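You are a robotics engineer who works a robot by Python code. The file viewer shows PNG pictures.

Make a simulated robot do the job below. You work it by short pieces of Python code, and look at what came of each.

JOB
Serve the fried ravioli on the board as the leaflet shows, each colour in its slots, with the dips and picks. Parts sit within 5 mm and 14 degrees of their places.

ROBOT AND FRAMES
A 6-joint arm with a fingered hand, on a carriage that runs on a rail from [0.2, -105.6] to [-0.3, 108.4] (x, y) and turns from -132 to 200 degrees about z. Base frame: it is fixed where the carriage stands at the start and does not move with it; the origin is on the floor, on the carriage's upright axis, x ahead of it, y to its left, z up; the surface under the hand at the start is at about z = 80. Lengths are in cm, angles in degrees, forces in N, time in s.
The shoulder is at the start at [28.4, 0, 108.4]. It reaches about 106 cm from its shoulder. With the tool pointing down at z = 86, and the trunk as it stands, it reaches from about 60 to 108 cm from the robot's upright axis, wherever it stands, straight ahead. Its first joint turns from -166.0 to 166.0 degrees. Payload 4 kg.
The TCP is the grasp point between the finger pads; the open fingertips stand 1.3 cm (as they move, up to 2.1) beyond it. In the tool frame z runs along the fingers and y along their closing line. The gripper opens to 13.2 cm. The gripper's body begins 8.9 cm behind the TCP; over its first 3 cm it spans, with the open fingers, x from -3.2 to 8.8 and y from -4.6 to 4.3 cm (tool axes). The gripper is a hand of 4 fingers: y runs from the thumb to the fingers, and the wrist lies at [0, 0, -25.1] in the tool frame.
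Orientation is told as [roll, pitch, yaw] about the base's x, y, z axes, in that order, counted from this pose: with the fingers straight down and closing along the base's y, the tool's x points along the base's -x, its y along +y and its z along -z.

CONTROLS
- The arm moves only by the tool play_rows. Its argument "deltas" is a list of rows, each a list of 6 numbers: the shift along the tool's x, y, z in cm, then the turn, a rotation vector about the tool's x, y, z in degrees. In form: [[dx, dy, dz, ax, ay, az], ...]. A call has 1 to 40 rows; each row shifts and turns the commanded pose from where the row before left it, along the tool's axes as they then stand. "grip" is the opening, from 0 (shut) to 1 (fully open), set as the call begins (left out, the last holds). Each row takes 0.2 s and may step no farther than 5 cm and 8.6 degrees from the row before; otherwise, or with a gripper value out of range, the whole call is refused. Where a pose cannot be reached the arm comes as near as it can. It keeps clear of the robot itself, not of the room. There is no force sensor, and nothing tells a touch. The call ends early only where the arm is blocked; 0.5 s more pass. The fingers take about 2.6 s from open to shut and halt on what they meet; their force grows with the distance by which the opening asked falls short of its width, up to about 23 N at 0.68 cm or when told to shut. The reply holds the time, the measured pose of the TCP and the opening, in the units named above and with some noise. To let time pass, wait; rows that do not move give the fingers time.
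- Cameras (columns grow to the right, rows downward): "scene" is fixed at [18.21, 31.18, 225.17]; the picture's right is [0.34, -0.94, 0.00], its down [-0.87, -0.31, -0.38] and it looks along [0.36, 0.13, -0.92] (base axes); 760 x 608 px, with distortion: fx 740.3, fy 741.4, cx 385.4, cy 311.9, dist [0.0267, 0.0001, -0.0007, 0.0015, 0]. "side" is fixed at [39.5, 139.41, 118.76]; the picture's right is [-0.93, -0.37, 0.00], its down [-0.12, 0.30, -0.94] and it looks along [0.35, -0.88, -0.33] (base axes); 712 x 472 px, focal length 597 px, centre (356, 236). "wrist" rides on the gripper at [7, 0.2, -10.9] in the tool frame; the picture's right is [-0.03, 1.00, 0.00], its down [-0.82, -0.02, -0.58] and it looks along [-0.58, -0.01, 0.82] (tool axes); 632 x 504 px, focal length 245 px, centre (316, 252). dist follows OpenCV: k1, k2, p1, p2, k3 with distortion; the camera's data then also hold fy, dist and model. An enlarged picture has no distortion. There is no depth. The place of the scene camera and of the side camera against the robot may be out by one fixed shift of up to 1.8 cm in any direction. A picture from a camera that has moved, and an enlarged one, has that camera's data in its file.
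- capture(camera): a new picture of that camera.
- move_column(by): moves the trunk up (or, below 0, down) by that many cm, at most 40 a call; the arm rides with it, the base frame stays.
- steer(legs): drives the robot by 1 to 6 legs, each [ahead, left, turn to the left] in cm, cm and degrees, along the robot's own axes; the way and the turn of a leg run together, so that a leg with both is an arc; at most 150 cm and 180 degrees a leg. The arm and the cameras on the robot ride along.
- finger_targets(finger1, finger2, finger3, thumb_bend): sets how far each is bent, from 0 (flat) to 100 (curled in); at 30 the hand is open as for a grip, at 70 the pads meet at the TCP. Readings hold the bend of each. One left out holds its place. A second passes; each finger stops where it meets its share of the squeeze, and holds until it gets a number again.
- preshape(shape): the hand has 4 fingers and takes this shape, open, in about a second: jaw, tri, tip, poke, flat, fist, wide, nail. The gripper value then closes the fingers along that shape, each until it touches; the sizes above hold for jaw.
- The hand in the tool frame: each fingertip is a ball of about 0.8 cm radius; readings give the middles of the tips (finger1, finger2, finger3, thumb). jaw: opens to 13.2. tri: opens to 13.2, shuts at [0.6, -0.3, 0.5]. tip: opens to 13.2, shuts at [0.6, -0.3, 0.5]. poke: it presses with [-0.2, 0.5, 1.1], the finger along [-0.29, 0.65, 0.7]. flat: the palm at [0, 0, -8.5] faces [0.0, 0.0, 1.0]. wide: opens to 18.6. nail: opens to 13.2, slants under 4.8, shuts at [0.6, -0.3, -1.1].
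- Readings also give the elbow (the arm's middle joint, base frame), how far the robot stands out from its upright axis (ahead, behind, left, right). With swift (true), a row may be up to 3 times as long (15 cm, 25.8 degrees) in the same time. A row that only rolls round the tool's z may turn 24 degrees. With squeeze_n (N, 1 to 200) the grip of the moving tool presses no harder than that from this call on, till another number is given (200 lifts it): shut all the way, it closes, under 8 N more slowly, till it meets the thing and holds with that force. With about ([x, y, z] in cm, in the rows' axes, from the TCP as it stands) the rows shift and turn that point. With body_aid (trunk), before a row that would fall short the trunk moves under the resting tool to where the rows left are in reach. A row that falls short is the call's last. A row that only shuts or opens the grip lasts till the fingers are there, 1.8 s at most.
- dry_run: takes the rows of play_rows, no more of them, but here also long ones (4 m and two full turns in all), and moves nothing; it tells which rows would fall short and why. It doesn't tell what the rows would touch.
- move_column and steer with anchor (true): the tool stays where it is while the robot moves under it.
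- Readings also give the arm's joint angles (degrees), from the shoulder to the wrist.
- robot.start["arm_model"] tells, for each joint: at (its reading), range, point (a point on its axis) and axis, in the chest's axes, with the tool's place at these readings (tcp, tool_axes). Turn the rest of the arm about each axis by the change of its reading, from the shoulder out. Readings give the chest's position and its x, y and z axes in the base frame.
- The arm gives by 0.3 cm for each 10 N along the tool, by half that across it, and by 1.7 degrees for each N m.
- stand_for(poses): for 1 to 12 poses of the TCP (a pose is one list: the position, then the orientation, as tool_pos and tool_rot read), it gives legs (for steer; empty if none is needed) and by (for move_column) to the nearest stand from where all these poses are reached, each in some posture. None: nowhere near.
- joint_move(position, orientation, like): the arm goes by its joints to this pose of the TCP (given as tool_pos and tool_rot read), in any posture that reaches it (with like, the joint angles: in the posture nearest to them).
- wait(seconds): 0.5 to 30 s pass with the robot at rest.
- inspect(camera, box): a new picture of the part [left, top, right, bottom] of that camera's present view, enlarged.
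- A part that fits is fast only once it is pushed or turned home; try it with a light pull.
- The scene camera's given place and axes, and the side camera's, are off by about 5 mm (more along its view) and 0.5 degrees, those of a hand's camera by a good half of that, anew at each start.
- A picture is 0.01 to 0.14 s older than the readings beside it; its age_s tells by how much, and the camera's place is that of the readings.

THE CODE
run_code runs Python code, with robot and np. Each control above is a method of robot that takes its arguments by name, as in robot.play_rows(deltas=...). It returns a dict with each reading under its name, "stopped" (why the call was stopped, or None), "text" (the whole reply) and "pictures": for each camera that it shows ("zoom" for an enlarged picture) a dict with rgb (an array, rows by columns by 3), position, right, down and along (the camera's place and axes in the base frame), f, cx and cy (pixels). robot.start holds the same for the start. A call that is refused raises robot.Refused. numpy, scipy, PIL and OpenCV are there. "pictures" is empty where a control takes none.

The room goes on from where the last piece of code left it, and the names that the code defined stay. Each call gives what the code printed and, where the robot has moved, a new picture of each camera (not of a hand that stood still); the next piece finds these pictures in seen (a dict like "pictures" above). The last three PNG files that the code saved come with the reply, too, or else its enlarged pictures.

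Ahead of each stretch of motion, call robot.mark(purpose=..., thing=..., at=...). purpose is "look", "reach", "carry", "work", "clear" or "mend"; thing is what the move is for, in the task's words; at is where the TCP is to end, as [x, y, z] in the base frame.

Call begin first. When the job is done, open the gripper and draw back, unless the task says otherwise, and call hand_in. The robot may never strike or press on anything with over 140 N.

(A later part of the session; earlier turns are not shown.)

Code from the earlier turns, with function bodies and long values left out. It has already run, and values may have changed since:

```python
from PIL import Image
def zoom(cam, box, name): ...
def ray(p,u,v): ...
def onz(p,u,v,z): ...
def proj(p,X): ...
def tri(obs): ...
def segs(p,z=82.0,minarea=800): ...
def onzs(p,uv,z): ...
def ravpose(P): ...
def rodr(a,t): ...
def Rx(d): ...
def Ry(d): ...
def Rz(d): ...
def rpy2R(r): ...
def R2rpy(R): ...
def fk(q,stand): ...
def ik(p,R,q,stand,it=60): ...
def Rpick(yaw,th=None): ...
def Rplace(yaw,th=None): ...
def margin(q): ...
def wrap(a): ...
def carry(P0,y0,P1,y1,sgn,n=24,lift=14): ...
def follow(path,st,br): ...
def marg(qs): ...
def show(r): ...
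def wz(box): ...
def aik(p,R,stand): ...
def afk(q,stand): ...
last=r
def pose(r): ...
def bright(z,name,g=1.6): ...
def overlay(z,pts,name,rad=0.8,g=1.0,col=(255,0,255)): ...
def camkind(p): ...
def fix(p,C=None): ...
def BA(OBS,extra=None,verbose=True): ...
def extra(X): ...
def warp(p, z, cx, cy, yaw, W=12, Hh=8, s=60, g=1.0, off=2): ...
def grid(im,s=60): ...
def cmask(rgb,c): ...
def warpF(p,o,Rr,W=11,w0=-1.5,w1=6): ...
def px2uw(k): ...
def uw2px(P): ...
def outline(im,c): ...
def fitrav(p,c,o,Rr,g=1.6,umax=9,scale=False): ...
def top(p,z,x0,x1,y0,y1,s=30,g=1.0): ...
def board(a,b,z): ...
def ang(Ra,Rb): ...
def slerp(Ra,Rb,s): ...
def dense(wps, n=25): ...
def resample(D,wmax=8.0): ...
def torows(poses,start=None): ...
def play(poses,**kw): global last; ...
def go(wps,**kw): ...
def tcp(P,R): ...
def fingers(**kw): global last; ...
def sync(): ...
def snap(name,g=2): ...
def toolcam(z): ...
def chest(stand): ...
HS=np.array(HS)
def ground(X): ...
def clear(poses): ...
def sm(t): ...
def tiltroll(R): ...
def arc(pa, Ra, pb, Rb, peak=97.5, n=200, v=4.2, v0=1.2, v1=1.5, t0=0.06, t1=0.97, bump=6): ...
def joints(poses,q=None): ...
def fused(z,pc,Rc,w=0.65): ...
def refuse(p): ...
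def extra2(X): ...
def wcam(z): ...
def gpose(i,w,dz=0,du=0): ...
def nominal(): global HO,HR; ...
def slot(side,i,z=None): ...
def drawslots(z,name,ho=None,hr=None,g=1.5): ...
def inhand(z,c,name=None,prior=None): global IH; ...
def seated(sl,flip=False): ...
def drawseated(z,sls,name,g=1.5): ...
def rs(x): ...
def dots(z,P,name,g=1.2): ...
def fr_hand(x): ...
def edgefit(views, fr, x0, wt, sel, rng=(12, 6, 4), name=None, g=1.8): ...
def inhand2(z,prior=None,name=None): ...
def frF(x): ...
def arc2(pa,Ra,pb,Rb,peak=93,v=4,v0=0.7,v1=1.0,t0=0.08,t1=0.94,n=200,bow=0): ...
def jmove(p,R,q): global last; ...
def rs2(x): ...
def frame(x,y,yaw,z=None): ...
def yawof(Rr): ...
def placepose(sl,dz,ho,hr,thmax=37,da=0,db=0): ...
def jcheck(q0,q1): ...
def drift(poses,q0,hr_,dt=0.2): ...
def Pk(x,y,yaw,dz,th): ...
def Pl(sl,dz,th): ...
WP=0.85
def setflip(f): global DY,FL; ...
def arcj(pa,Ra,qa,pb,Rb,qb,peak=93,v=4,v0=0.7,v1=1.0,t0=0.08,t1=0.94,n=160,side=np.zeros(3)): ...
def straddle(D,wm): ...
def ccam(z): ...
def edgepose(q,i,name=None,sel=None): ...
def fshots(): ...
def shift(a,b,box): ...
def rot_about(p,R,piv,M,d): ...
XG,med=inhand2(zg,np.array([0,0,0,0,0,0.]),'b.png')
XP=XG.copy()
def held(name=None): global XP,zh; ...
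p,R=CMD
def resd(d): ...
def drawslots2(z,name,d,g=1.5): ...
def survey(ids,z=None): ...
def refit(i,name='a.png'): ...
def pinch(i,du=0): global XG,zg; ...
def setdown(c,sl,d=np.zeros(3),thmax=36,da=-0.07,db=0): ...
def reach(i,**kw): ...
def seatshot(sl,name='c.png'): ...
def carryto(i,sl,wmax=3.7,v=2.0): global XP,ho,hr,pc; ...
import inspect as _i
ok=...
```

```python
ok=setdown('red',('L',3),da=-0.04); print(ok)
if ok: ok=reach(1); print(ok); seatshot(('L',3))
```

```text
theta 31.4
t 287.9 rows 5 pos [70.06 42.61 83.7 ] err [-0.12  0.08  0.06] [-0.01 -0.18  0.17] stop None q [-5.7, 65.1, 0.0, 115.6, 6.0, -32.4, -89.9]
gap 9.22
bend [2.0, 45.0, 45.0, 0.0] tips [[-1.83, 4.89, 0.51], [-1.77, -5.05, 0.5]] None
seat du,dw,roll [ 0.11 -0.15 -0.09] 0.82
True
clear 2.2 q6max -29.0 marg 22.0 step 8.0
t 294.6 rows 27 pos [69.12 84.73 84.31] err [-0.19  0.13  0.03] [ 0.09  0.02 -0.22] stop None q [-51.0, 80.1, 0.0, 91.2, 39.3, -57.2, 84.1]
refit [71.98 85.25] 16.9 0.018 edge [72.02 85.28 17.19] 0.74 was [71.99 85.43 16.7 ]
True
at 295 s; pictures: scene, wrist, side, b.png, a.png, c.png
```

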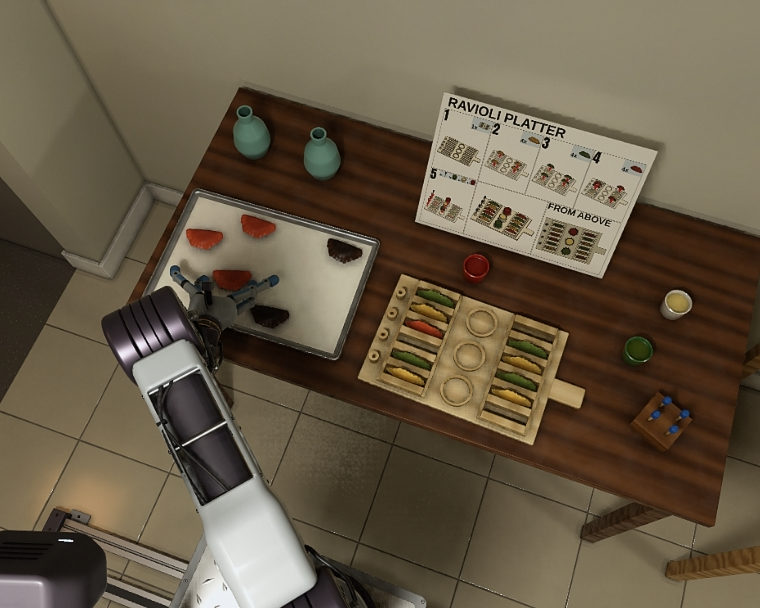

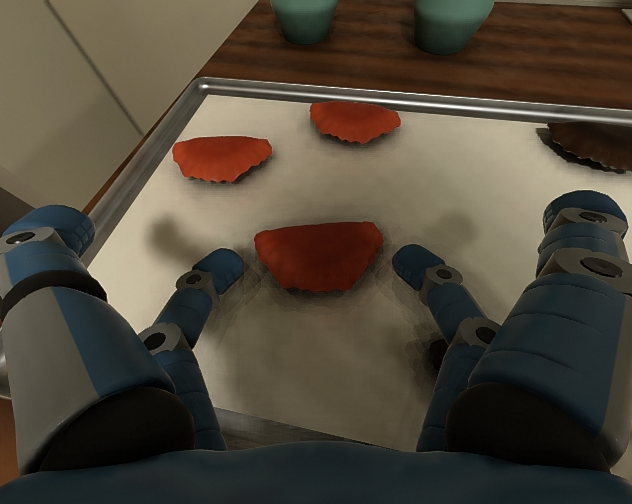

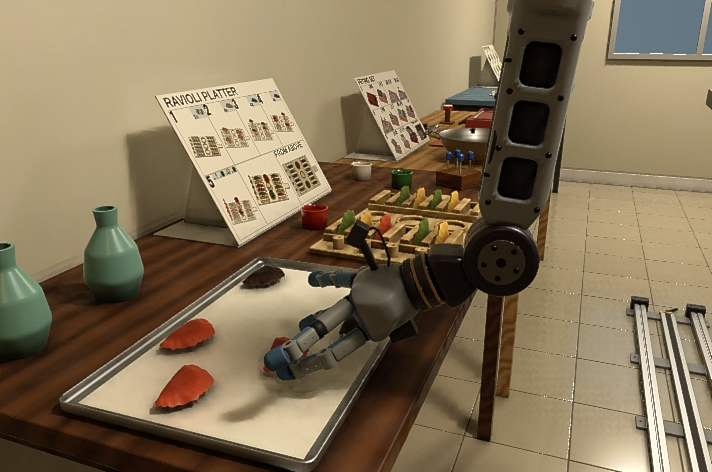

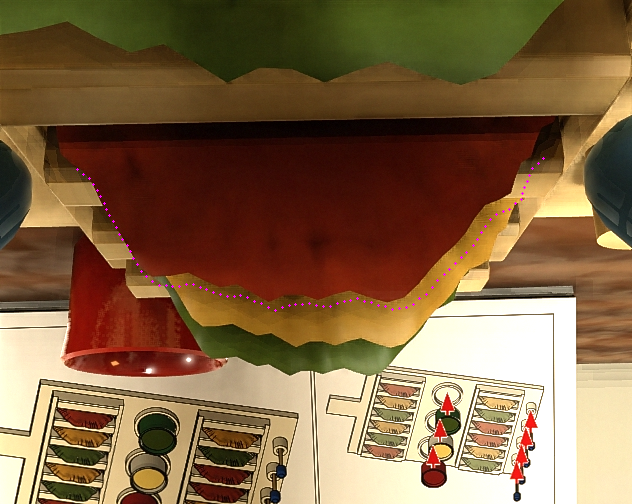

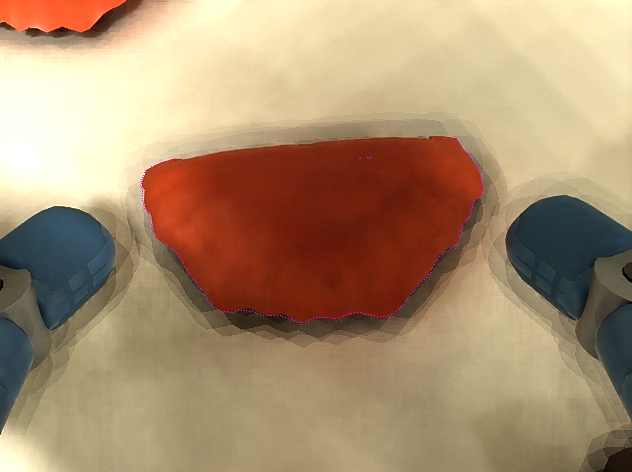

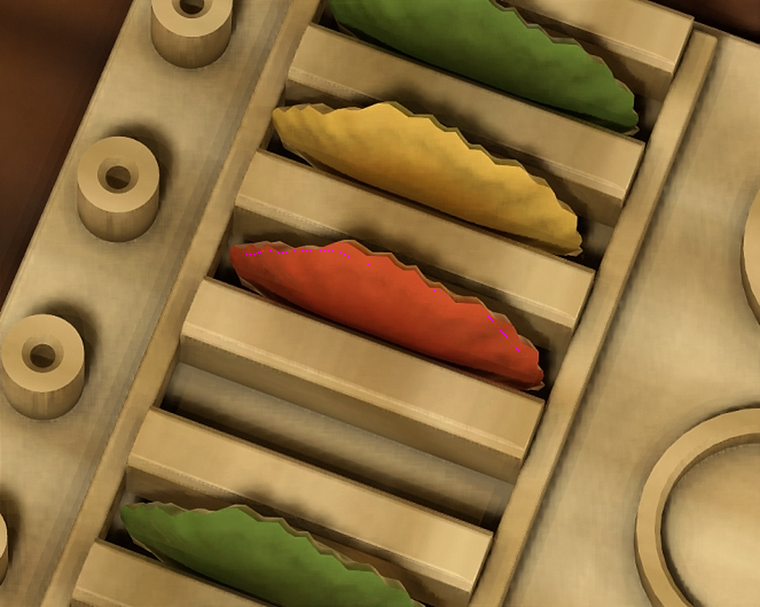

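```python
ok=pinch(1); print(ok,XG)
if ok: ok=carryto(1,('L',4)); print(ok,XP)
```

```text
t 295.8 rows 5 pos [71.37 85.16 83.37] err [-0.18  0.06 -0.01] [0.1  0.13 0.22] stop None q [-49.4, 82.0, 0.0, 86.8, 38.2, -54.9, 82.4]
bend [2.0, 47.0, 47.0, 0.0] tips [[-1.81, 4.57, 0.47], [-1.83, -4.64, 0.54]] None
inhand [-0.04 -0.15 -0.02 -1.79  0.16  0.21] med 0.51
gap 9.21
True [-0.04 -0.15 -0.02 -1.79  0.16  0.21]
rows 54 clear 3.1 q6max -35.0 marg 20.0 step 4.0 drift [-0.01 -0.03 -0.05  0.07]
dev 0.0
t 302.6 rows 27 pos [72.09 66.2  96.93] err [-0.14  0.11  0.09] [-0.11 -0.04  0.1 ] stop None q [-33.2, 55.5, 0.0, 117.0, 28.8, -44.7, -2.6]
gap 9.21
inhand [-0.04 -0.2  -0.03 -6.41  0.21  0.09] med 0.47
t 308.4 rows 27 pos [66.63 42.75 85.75] err [-0.01  0.08  0.13] [-0.   -0.    0.19] stop None q [-6.1, 62.2, 0.0, 122.9, 5.5, -37.2, -89.0]
gap 9.21
inhand [-0.04 -0.2  -0.04 -6.13  0.49  0.12] med 0.47
True [-0.04 -0.2  -0.04 -6.13  0.49  0.12]
at 308 s; pictures: scene, wrist, side, a.png, b.png, c.png
```

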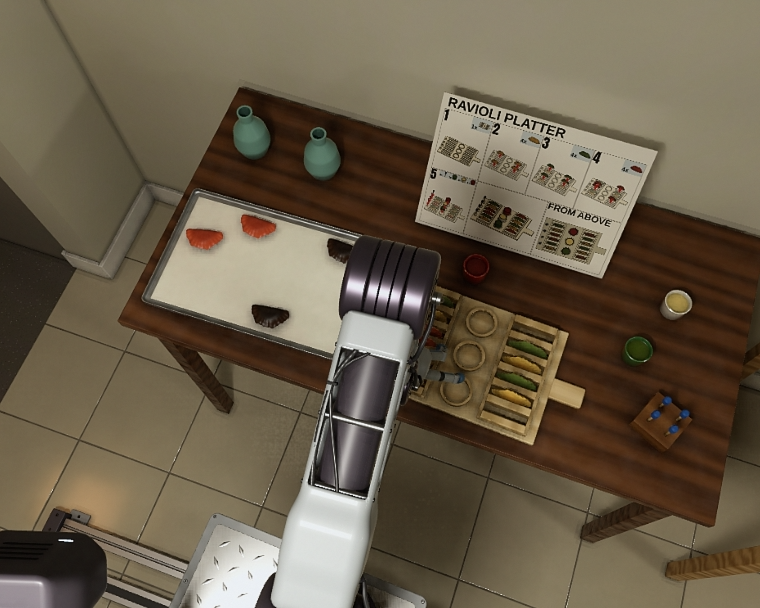

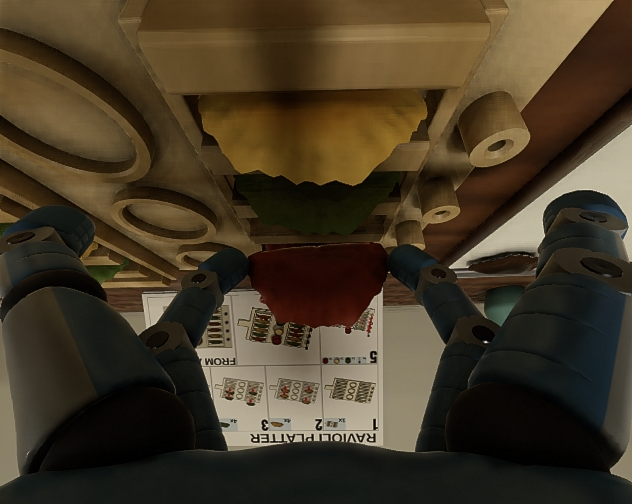

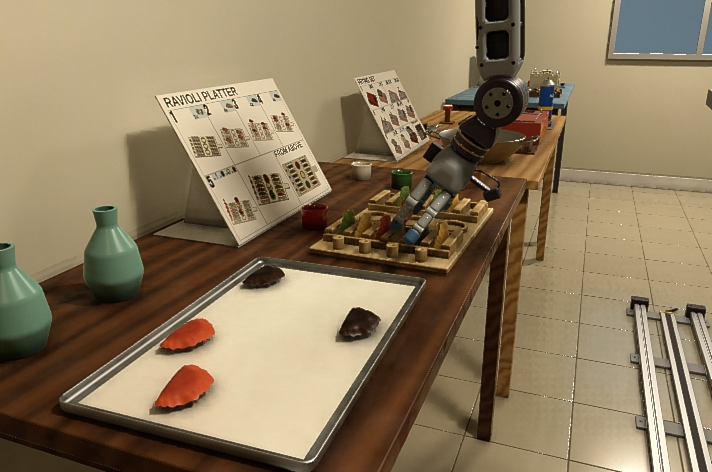

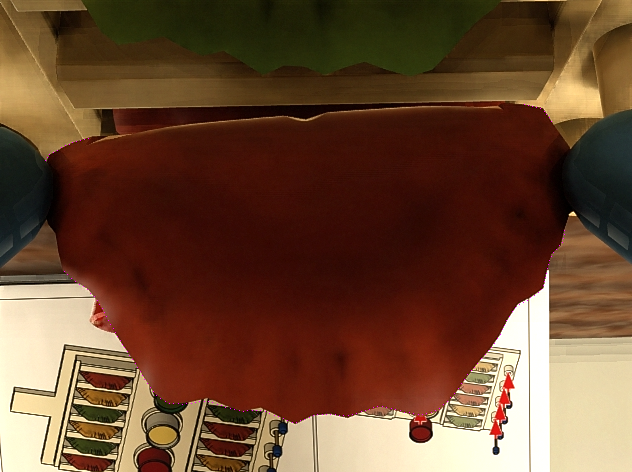

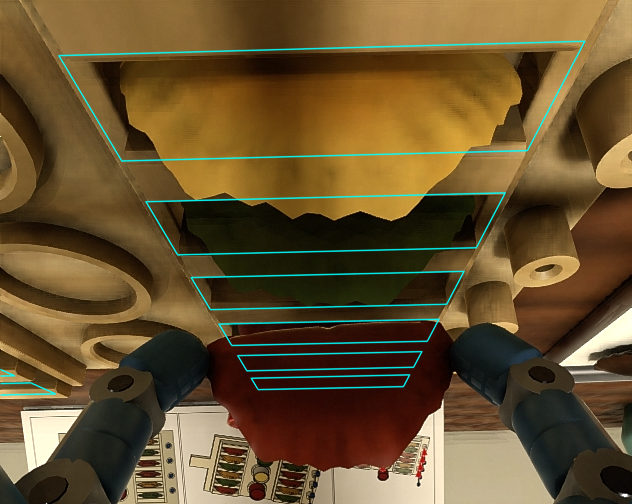

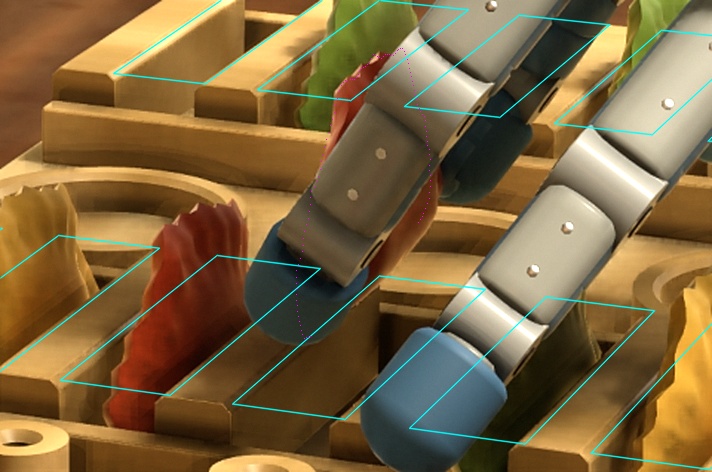

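```python
ok=setdown('red',('L',4),da=-0.05); print(ok)
if ok: ok=reach(3); print(ok); seatshot(('L',4))
```

```text
theta 32.2
t 309.8 rows 5 pos [66.66 42.74 83.71] err [0.05 0.06 0.09] [ 0.    0.05 -0.09] stop None q [-6.2, 65.2, 0.0, 121.2, 5.9, -38.3, -88.7]
gap 9.21
bend [2.0, 45.0, 45.0, 0.0] tips [[-1.84, 5.01, 0.61], [-1.68, -4.96, 0.5]] None
seat du,dw,roll [-0.15  0.08 -0.02] 0.56
True
clear 2.3 q6max -35.0 marg 20.0 step 7.0
t 316.6 rows 28 pos [82.28 84.94 84.37] err [-0.37  0.17  0.09] [-0.05 -0.1   0.17] stop None q [-46.7, 89.7, 0.0, 57.8, 69.7, -47.1, 55.8]
refit [85.55 84.54] -1.0 0.017 edge [85.55 84.54 -0.89] 0.51 was [85.46 84.74 -1.16]
True
at 317 s; pictures: scene, wrist, side, b.png, a.png, c.png
```

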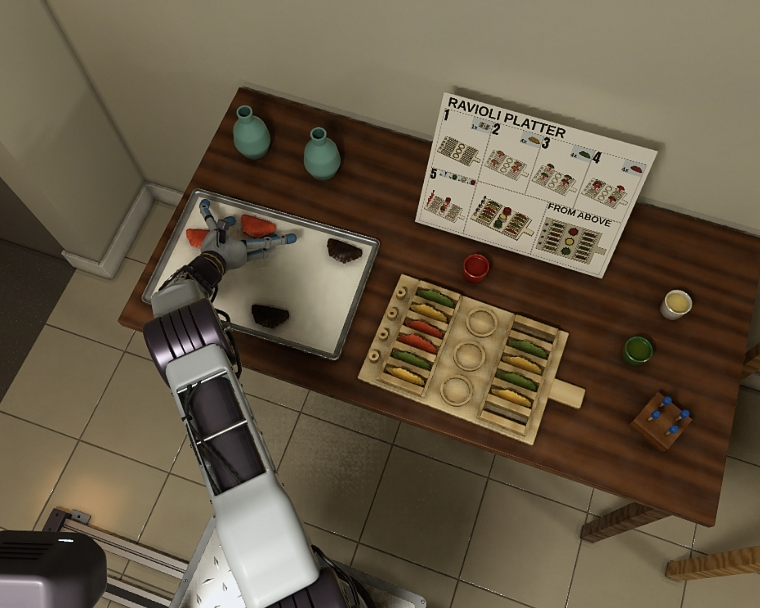

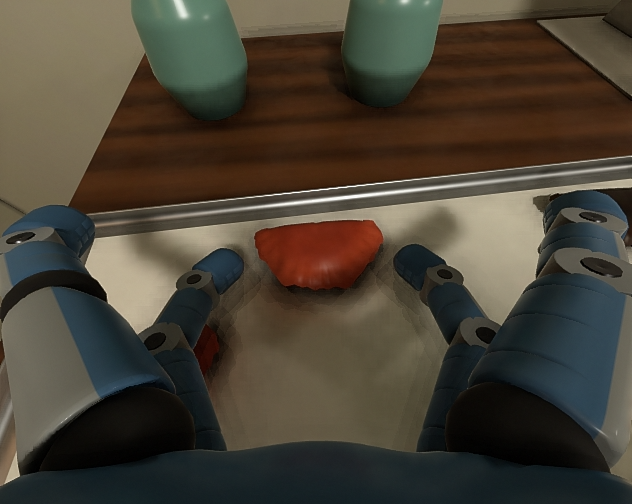

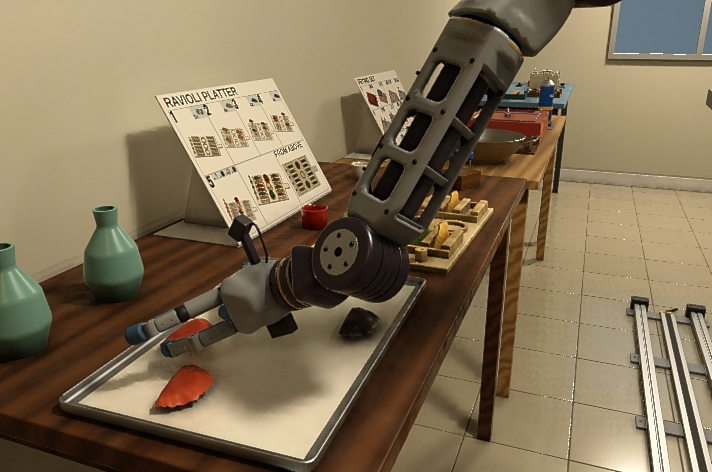

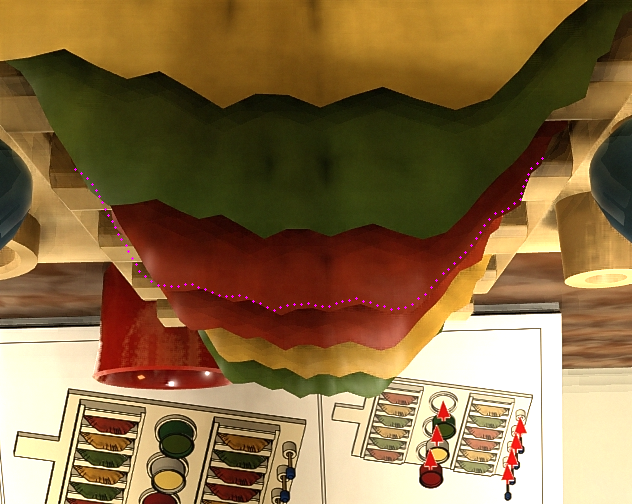

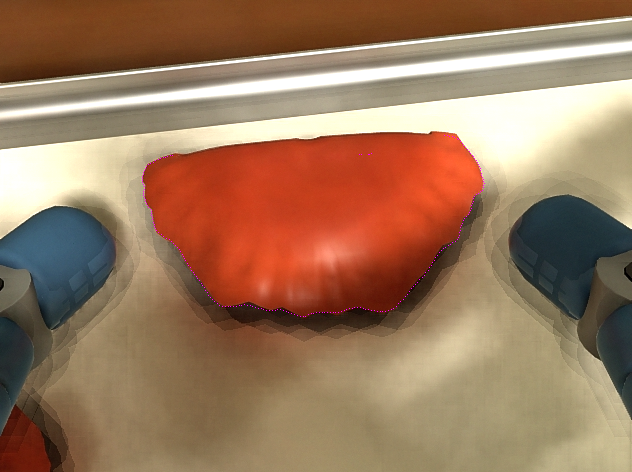

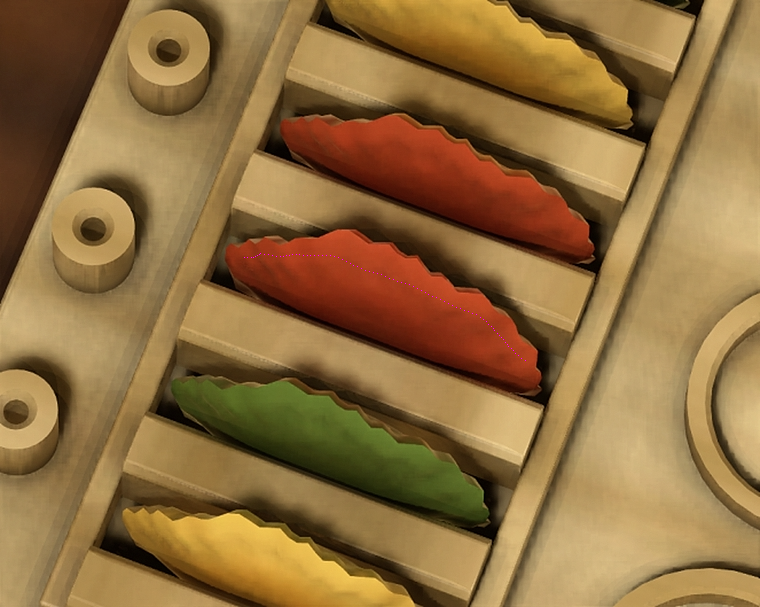

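```python
ok=pinch(3); print(ok,XG)
if ok: ok=carryto(3,('R',1)); print(ok,XP)
```

```text
t 318.0 rows 5 pos [85.08 84.57 83.5 ] err [-0.    0.04  0.12] [-0.05 -0.1   0.13] stop None q [-44.9, 93.0, 0.0, 50.6, 71.4, -44.8, 51.2]
bend [2.0, 47.0, 47.0, 0.0] tips [[-1.78, 4.63, 0.42], [-1.77, -4.64, 0.51]] None
inhand [-0.05  0.11 -0.08 -2.3  -0.07 -0.65] med 0.55
gap 9.27
True [-0.05  0.11 -0.08 -2.3  -0.07 -0.65]
rows 57 clear 2.6 q6max -18.0 marg 26.0 step 4.0 drift [-0.06 -0.07 -0.07  0.04]
dev 0.0
t 325.0 rows 28 pos [81.27 55.62 97.01] err [-0.2  -0.13  0.16] [ 0.1   0.07 -0.1 ] stop None q [-20.8, 57.5, 0.0, 108.2, 28.6, -38.7, -5.6]
gap 9.27
inhand [-0.05  0.05 -0.16 -8.04  0.03 -0.73] med 0.46
t 331.4 rows 29 pos [76.74 21.39 85.67] err [0.08 0.12 0.05] [-0.17  0.09 -0.  ] stop None q [18.5, 65.5, 0.0, 100.7, -30.0, -19.2, -77.2]
gap 9.27
inhand [-0.05  0.04 -0.18 -7.86  0.13 -0.7 ] med 0.46
True [-0.05  0.04 -0.18 -7.86  0.13 -0.7 ]
at 331 s; pictures: scene, wrist, side, a.png, b.png, c.png
```

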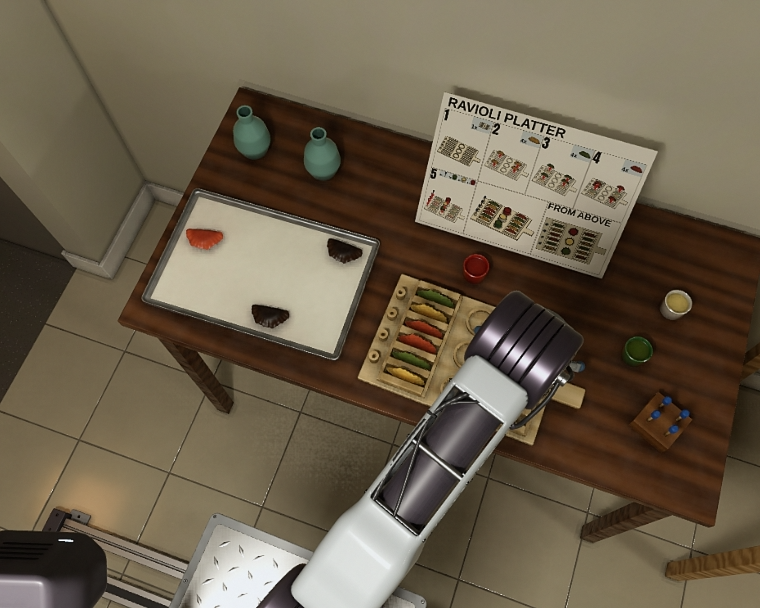

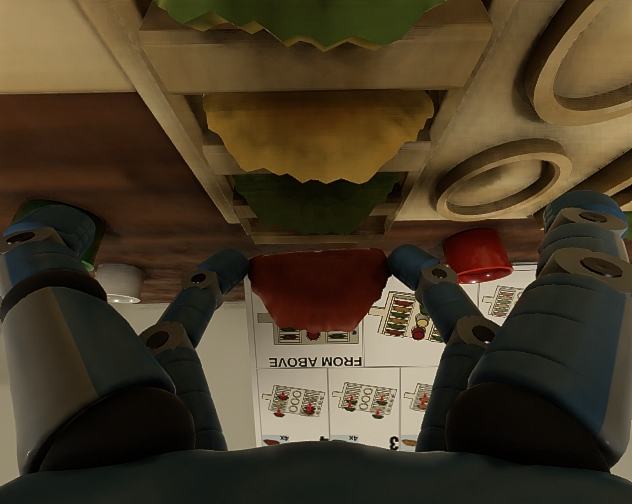

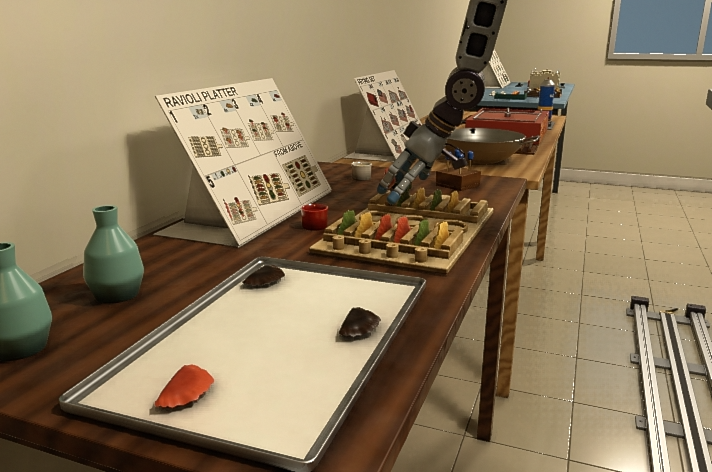

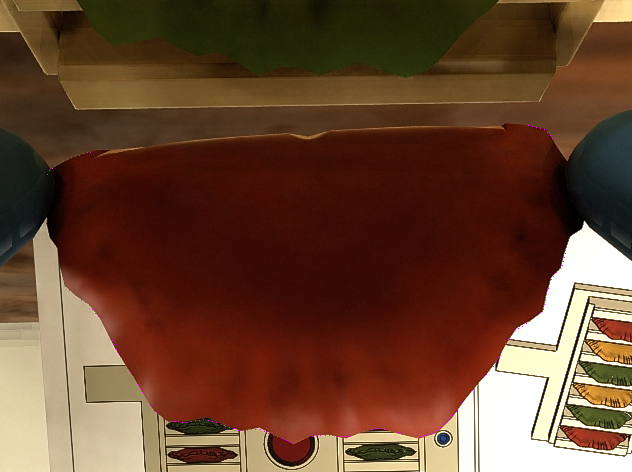

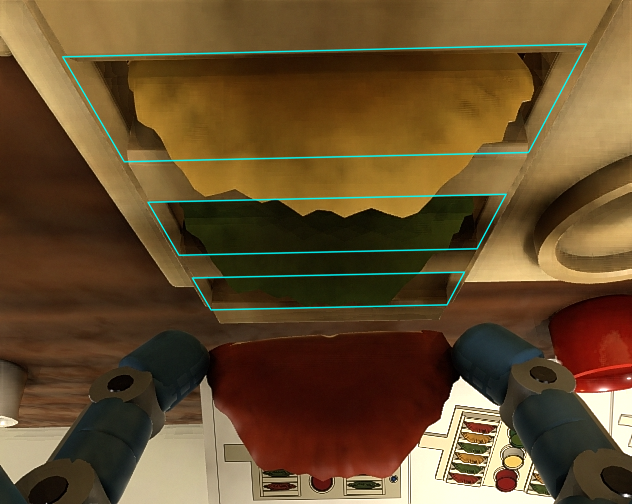

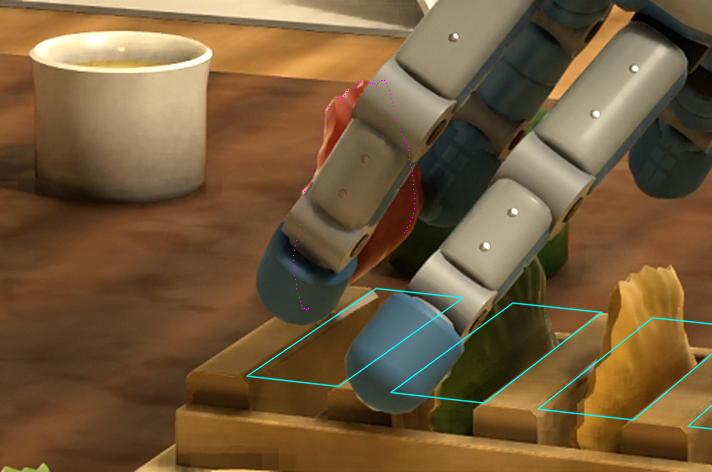

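```python
ok=setdown('red',('R',1),thmax=33.5,da=-0.05); print(ok)
if ok: ok=reach(2); print(ok); seatshot(('R',1))
```

```text
theta 33.5
t 332.6 rows 5 pos [76.57 21.31 83.73] err [0.01 0.03 0.15] [-0.08  0.1   0.16] stop None q [18.7, 68.1, 0.0, 100.0, -27.2, -22.5, -80.3]
gap 9.27
bend [2.0, 45.0, 45.0, 0.0] tips [[-1.83, 5.0, 0.51], [-1.79, -5.0, 0.53]] None
seat du,dw,roll [ 0.05 -0.19 -0.1 ] 0.79
True
clear 2.3 q6max -21.0 marg 27.0 step 8.0
t 339.4 rows 27 pos [76.03 94.26 84.27] err [-0.16 -0.07 -0.01] [-0.23  0.06  0.01] stop None q [-53.2, 88.4, 0.0, 61.1, 60.8, -44.5, 60.2]
refit [79.06 94.87] 12.8 0.018 edge [79.06 94.87 12.49] 0.51 was [78.93 94.95 12.34]
True
at 339 s; pictures: scene, wrist, side, b.png, a.png, c.png
```

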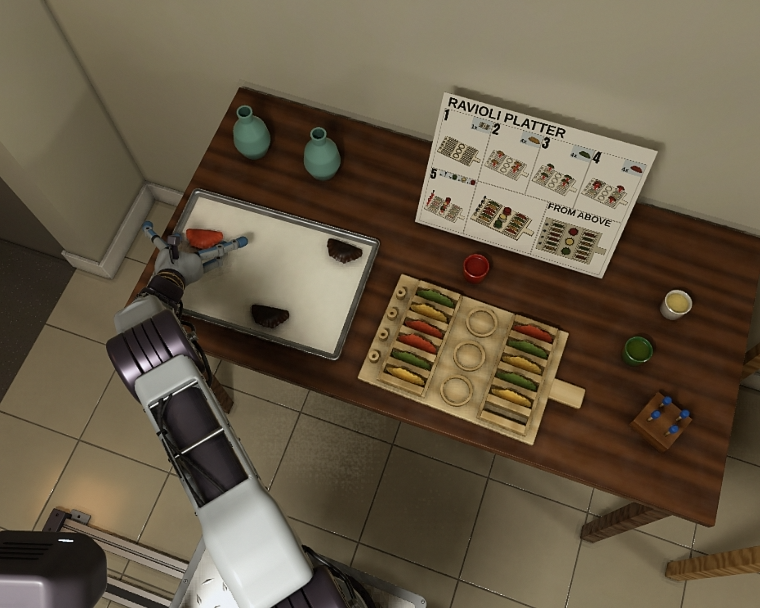

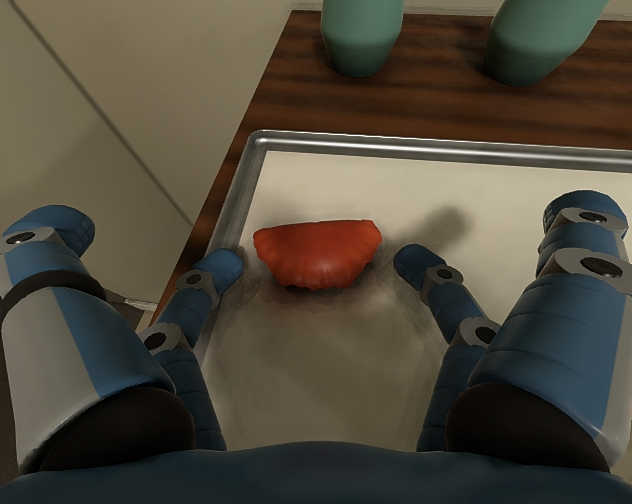

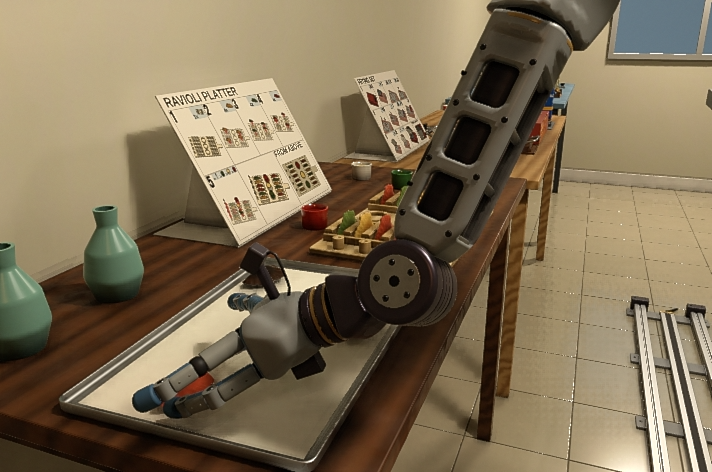

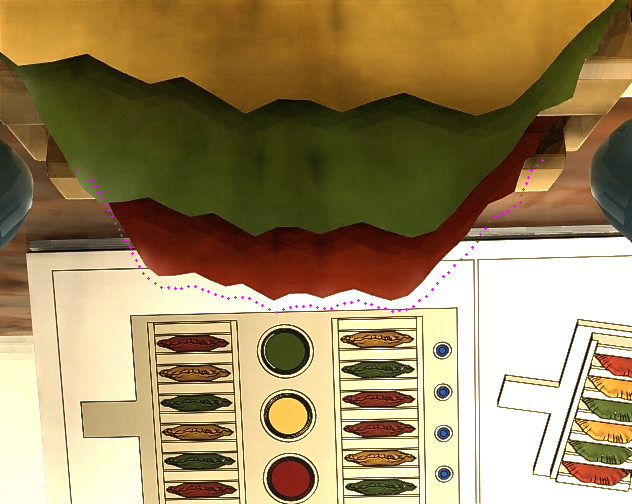

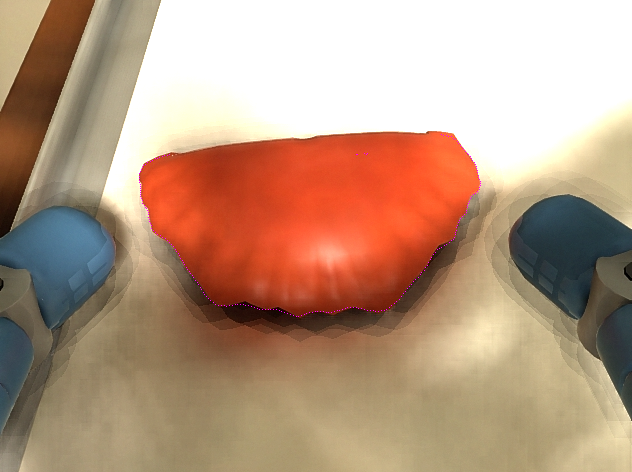

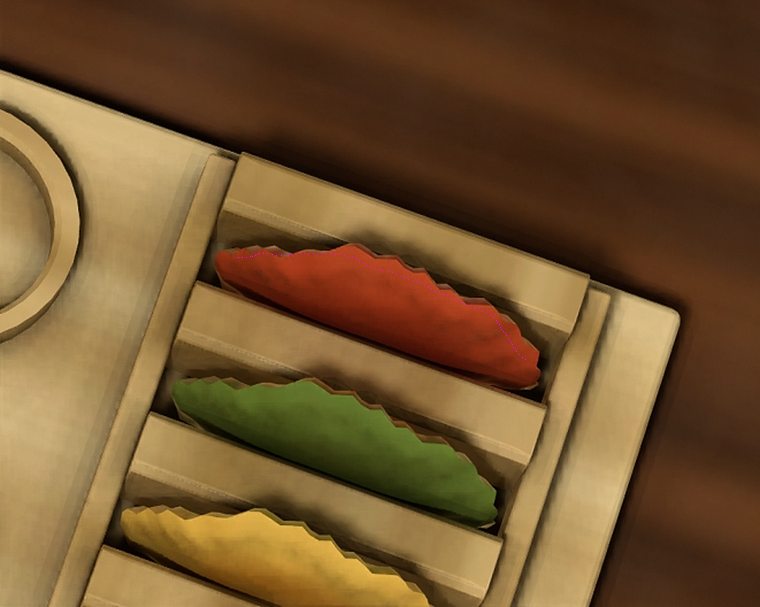

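```python
print(HS)
z=wz([90,110,330,400],'a.png') if 'name' in wz.__code__.co_varnames else wz([90,110,330,400])
Image.fromarray(bright(z['rgb']) if False else np.clip(z['rgb'].astype(float)*1.8,0,255).astype(np.uint8)).save('a.png')
zs=zoom('side',[50,330,250,463],'b.png')
print(last['fingertips'])
```

```text
[[ -1.7    4.8    0.15   1.  ]
 [ -1.7   -4.8    0.15   1.  ]
 [ -1.7    6.1   -2.1    1.1 ]
 [ -1.7   -6.1   -2.1    1.1 ]
 [ -1.7    5.9   -5.5    1.2 ]
 [ -1.7   -5.9   -5.5    1.2 ]
 [  1.9   10.4   -1.9    1.  ]
 [  1.9  -10.4   -1.9    1.  ]
 [  1.9    9.2   -3.9    1.1 ]
 [  1.9   -9.2   -3.9    1.1 ]
 [  1.9    6.7   -6.3    1.2 ]
 [  1.9   -6.7   -6.3    1.2 ]
 [  2.5    3.5   -9.8    1.2 ]
 [ -2.5    3.5   -9.8    1.2 ]
 [  2.5   -3.5   -9.8    1.2 ]
 [ -2.5   -3.5   -9.8    1.2 ]
 [  7.5    0.2  -11.5    1.7 ]
 [ -4.     0.   -11.5    1.2 ]
 [ -4.     0.   -14.     1.2 ]
 [  0.     0.   -18.     4.2 ]
 [  0.     0.   -25.1    7.  ]]
[[1.72, 10.22, -1.32], [-1.83, 5.0, 0.51], [-1.79, -5.0, 0.53], [1.77, -10.08, -1.41]]
at 339 s; pictures: a.png, b.png
```

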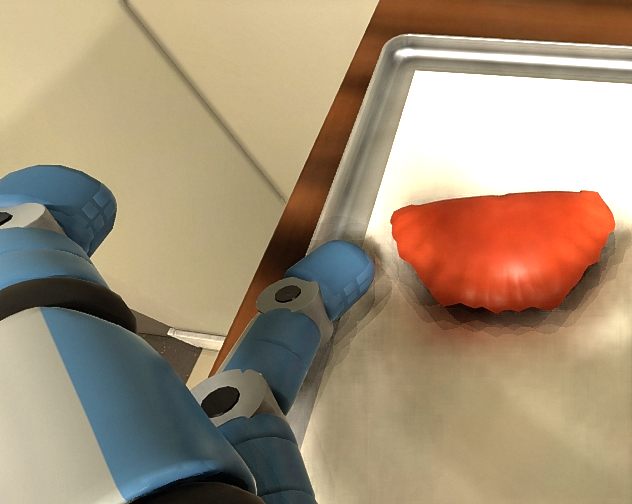

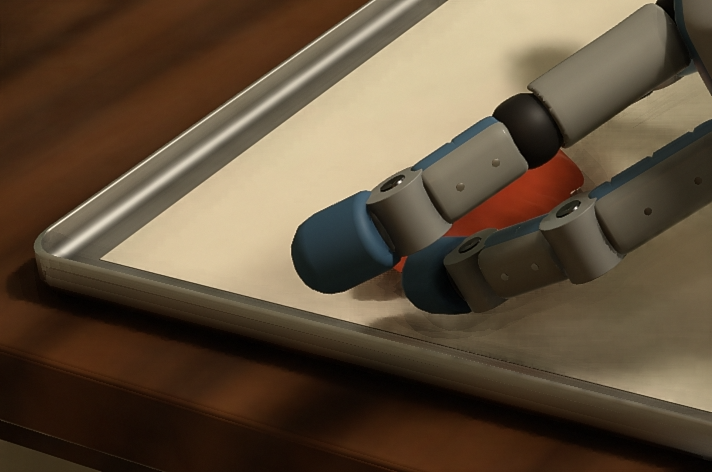

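```python
cw=ccam(z); cs=fix(zs)
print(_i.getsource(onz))
for zz in (81.2,81.5,81.8,82.1):
    print(zz,'wrist outer',onz(cw,(381,58),zz).round(2),onz(cw,(308,245),zz).round(2),'paper',onz(cw,(415,70),80.68).round(2),onz(cw,(368,232),80.68).round(2))
    print('   side inner',onz(cs,(110,260),zz).round(2),onz(cs,(700,408),zz).round(2))
p,R=gpose(2,WP)
for h in HS[:6]: print((p+R@h[:3]).round(2),h[3])
zz_=zoom('scene',[150,185,230,249],'c.png')
```

```text
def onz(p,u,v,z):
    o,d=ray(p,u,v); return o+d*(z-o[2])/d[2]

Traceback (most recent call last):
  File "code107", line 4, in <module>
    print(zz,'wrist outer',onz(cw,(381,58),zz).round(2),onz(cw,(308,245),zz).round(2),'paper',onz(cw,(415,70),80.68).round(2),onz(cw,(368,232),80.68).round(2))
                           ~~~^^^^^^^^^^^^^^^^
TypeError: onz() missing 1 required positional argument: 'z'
at 339 s; pictures: none, as the robot has not moved
```

```python
for zz in (81.2,81.5,81.8,82.1):
    print(zz,'wrist outer',onz(cw,381,58,zz).round(2),onz(cw,308,245,zz).round(2),'paper',onz(cw,415,70,80.68).round(2),onz(cw,368,232,80.68).round(2))
    print('   side inner',onz(cs,110,260,zz).round(2),onz(cs,700,408,zz).round(2))
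p,R=gpose(2,WP)
for h in HS[:6]: print((p+R@h[:3]).round(2),h[3])
zz_=zoom('scene',[150,185,230,249],'c.png')
```

```text
81.2 wrist outer [ 86.8  101.83  81.2 ] [ 76.3  101.66  81.2 ] paper [ 86.77 100.22  80.68] [77.42 99.84 80.68]
   side inner [ 85.48 100.72  81.2 ] [ 65.96 100.17  81.2 ]
81.5 wrist outer [ 86.43 101.64  81.5 ] [ 76.16 101.48  81.5 ] paper [ 86.77 100.22  80.68] [77.42 99.84 80.68]
   side inner [ 85.1  101.04  81.5 ] [ 65.75 100.5   81.5 ]
81.8 wrist outer [ 86.05 101.45  81.8 ] [ 76.02 101.29  81.8 ] paper [ 86.77 100.22  80.68] [77.42 99.84 80.68]
   side inner [ 84.72 101.35  81.8 ] [ 65.53 100.82  81.8 ]
82.1 wrist outer [ 85.68 101.26  82.1 ] [ 75.87 101.11  82.1 ] paper [ 86.77 100.22  80.68] [77.42 99.84 80.68]
   side inner [ 84.35 101.67  82.1 ] [ 65.32 101.14  82.1 ]
[78.8  89.91 81.79] 1.0
[77.23 99.38 81.79] 1.0
[77.01 88.3  82.78] 1.1
[ 75.02 100.33  82.78] 1.1
[73.96 87.99 84.27] 1.2
[72.04 99.64 84.27] 1.2
at 339 s; pictures: c.png
```

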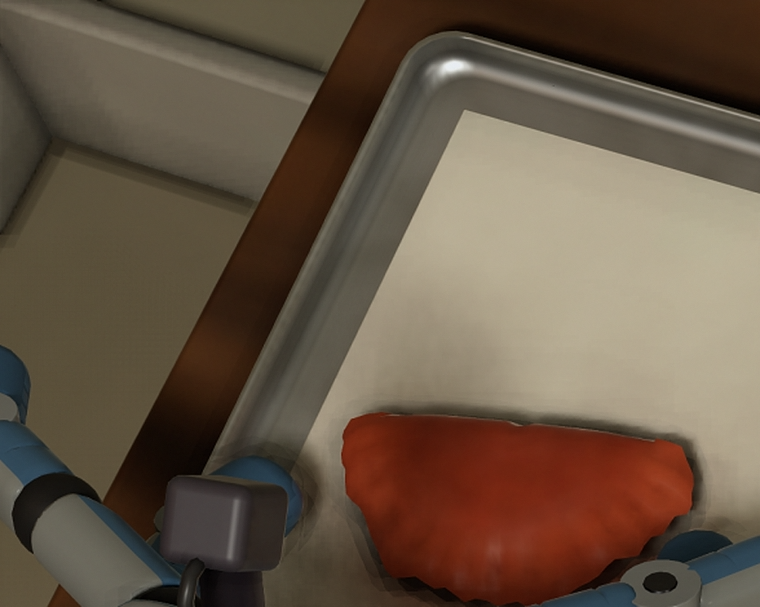

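```python
ok=pinch(2); print(ok,XG)
if ok: ok=carryto(2,('R',6)); print(ok,XP)
```

```text
t 340.7 rows 5 pos [78.52 94.81 83.25] err [-0.09  0.07 -0.13] [-0.25  0.16  0.05] stop None q [-51.7, 91.9, 0.0, 53.8, 62.2, -41.6, 55.9]
bend [2.0, 47.0, 47.0, 0.0] tips [[-1.8, 4.57, 0.48], [-1.82, -4.63, 0.52]] None
inhand [-0.06 -0.    0.02 -2.47 -0.15  0.04] med 0.47
gap 9.2
True [-0.06 -0.    0.02 -2.47 -0.15  0.04]
rows 54 clear 2.6 q6max -40.0 marg 11.0 step 5.0 drift [-0.03 -0.07 -0.14  0.08]
dev 0.0
t 347.4 rows 27 pos [72.33 60.77 96.85] err [-0.1  -0.01  0.01] [-0.02 -0.1   0.17] stop None q [-27.8, 54.8, 0.0, 120.7, 23.7, -47.2, -0.5]
gap 9.2
inhand [-0.06 -0.05  0.   -7.98 -0.15 -0.03] med 0.47
t 353.1 rows 27 pos [58.72 21.92 85.7 ] err [-0.04  0.03  0.08] [0.09 0.18 0.34] stop None q [27.3, 62.3, 0.0, 128.1, -21.7, -41.4, -97.1]
gap 9.2
inhand [-0.06 -0.07 -0.01 -7.58  0.23 -0.11] med 0.45
True [-0.06 -0.07 -0.01 -7.58  0.23 -0.11]
at 353 s; pictures: scene, wrist, side, a.png, b.png, c.png
```

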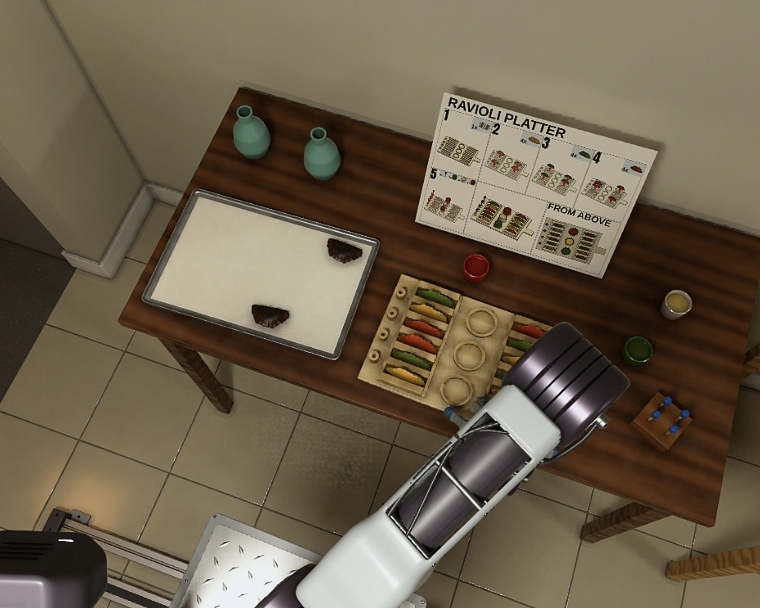

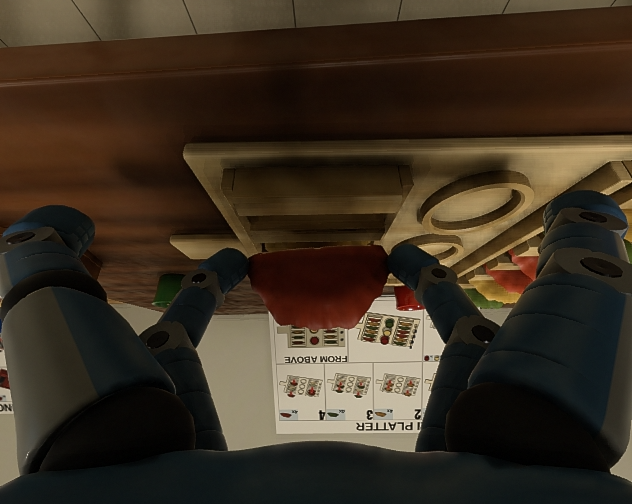

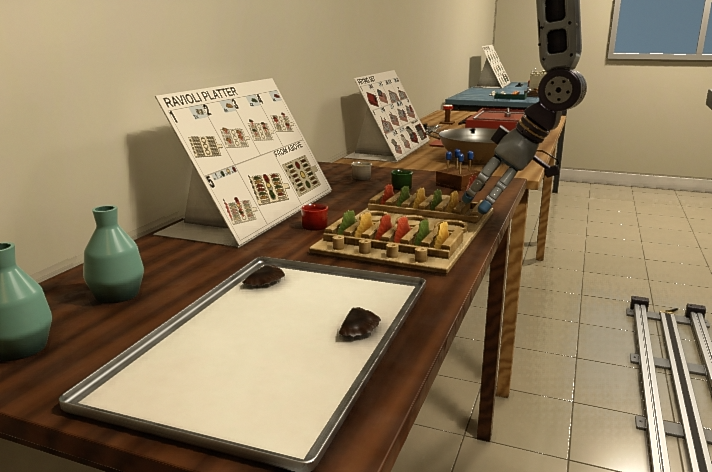

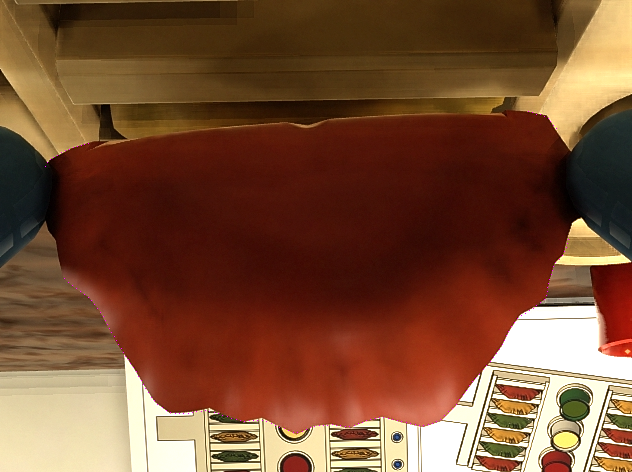

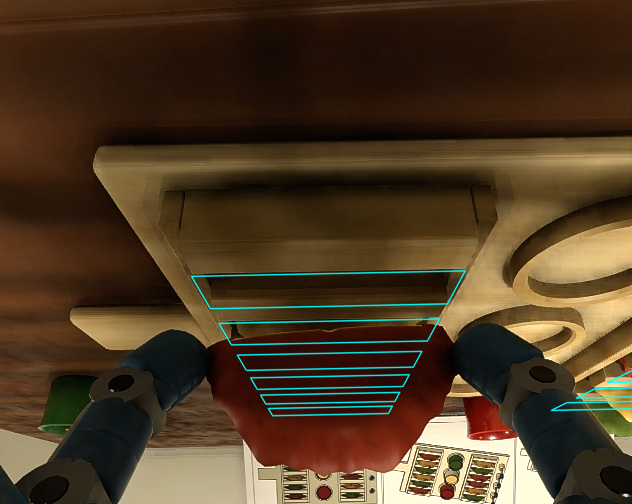

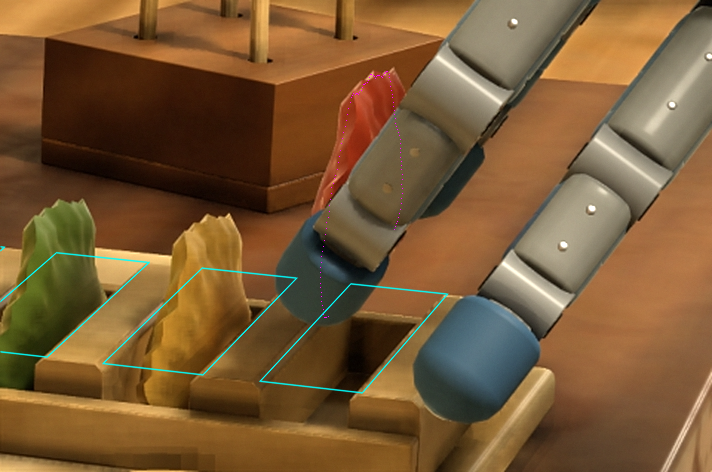

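```python
ok=setdown('red',('R',6),da=-0.05); print(ok)
zPs=zoom('scene',[617,384,707,456],'a.png'); zPd=zoom('side',[425,140,495,196],'c.png')
```

```text
theta 33.6
t 354.4 rows 5 pos [58.6  21.9  83.61] err [-0.13 -0.    0.04] [ 0.17  0.07 -0.1 ] stop None q [27.8, 66.0, 0.0, 126.8, -21.1, -45.2, -98.0]
gap 9.2
bend [2.0, 45.0, 45.0, 0.0] tips [[-1.77, 5.05, 0.56], [-1.82, -5.02, 0.49]] None
seat du,dw,roll [ 0.01 -0.11 -0.1 ] 0.49
True
at 355 s; pictures: scene, wrist, side, b.png, a.png, c.png
```

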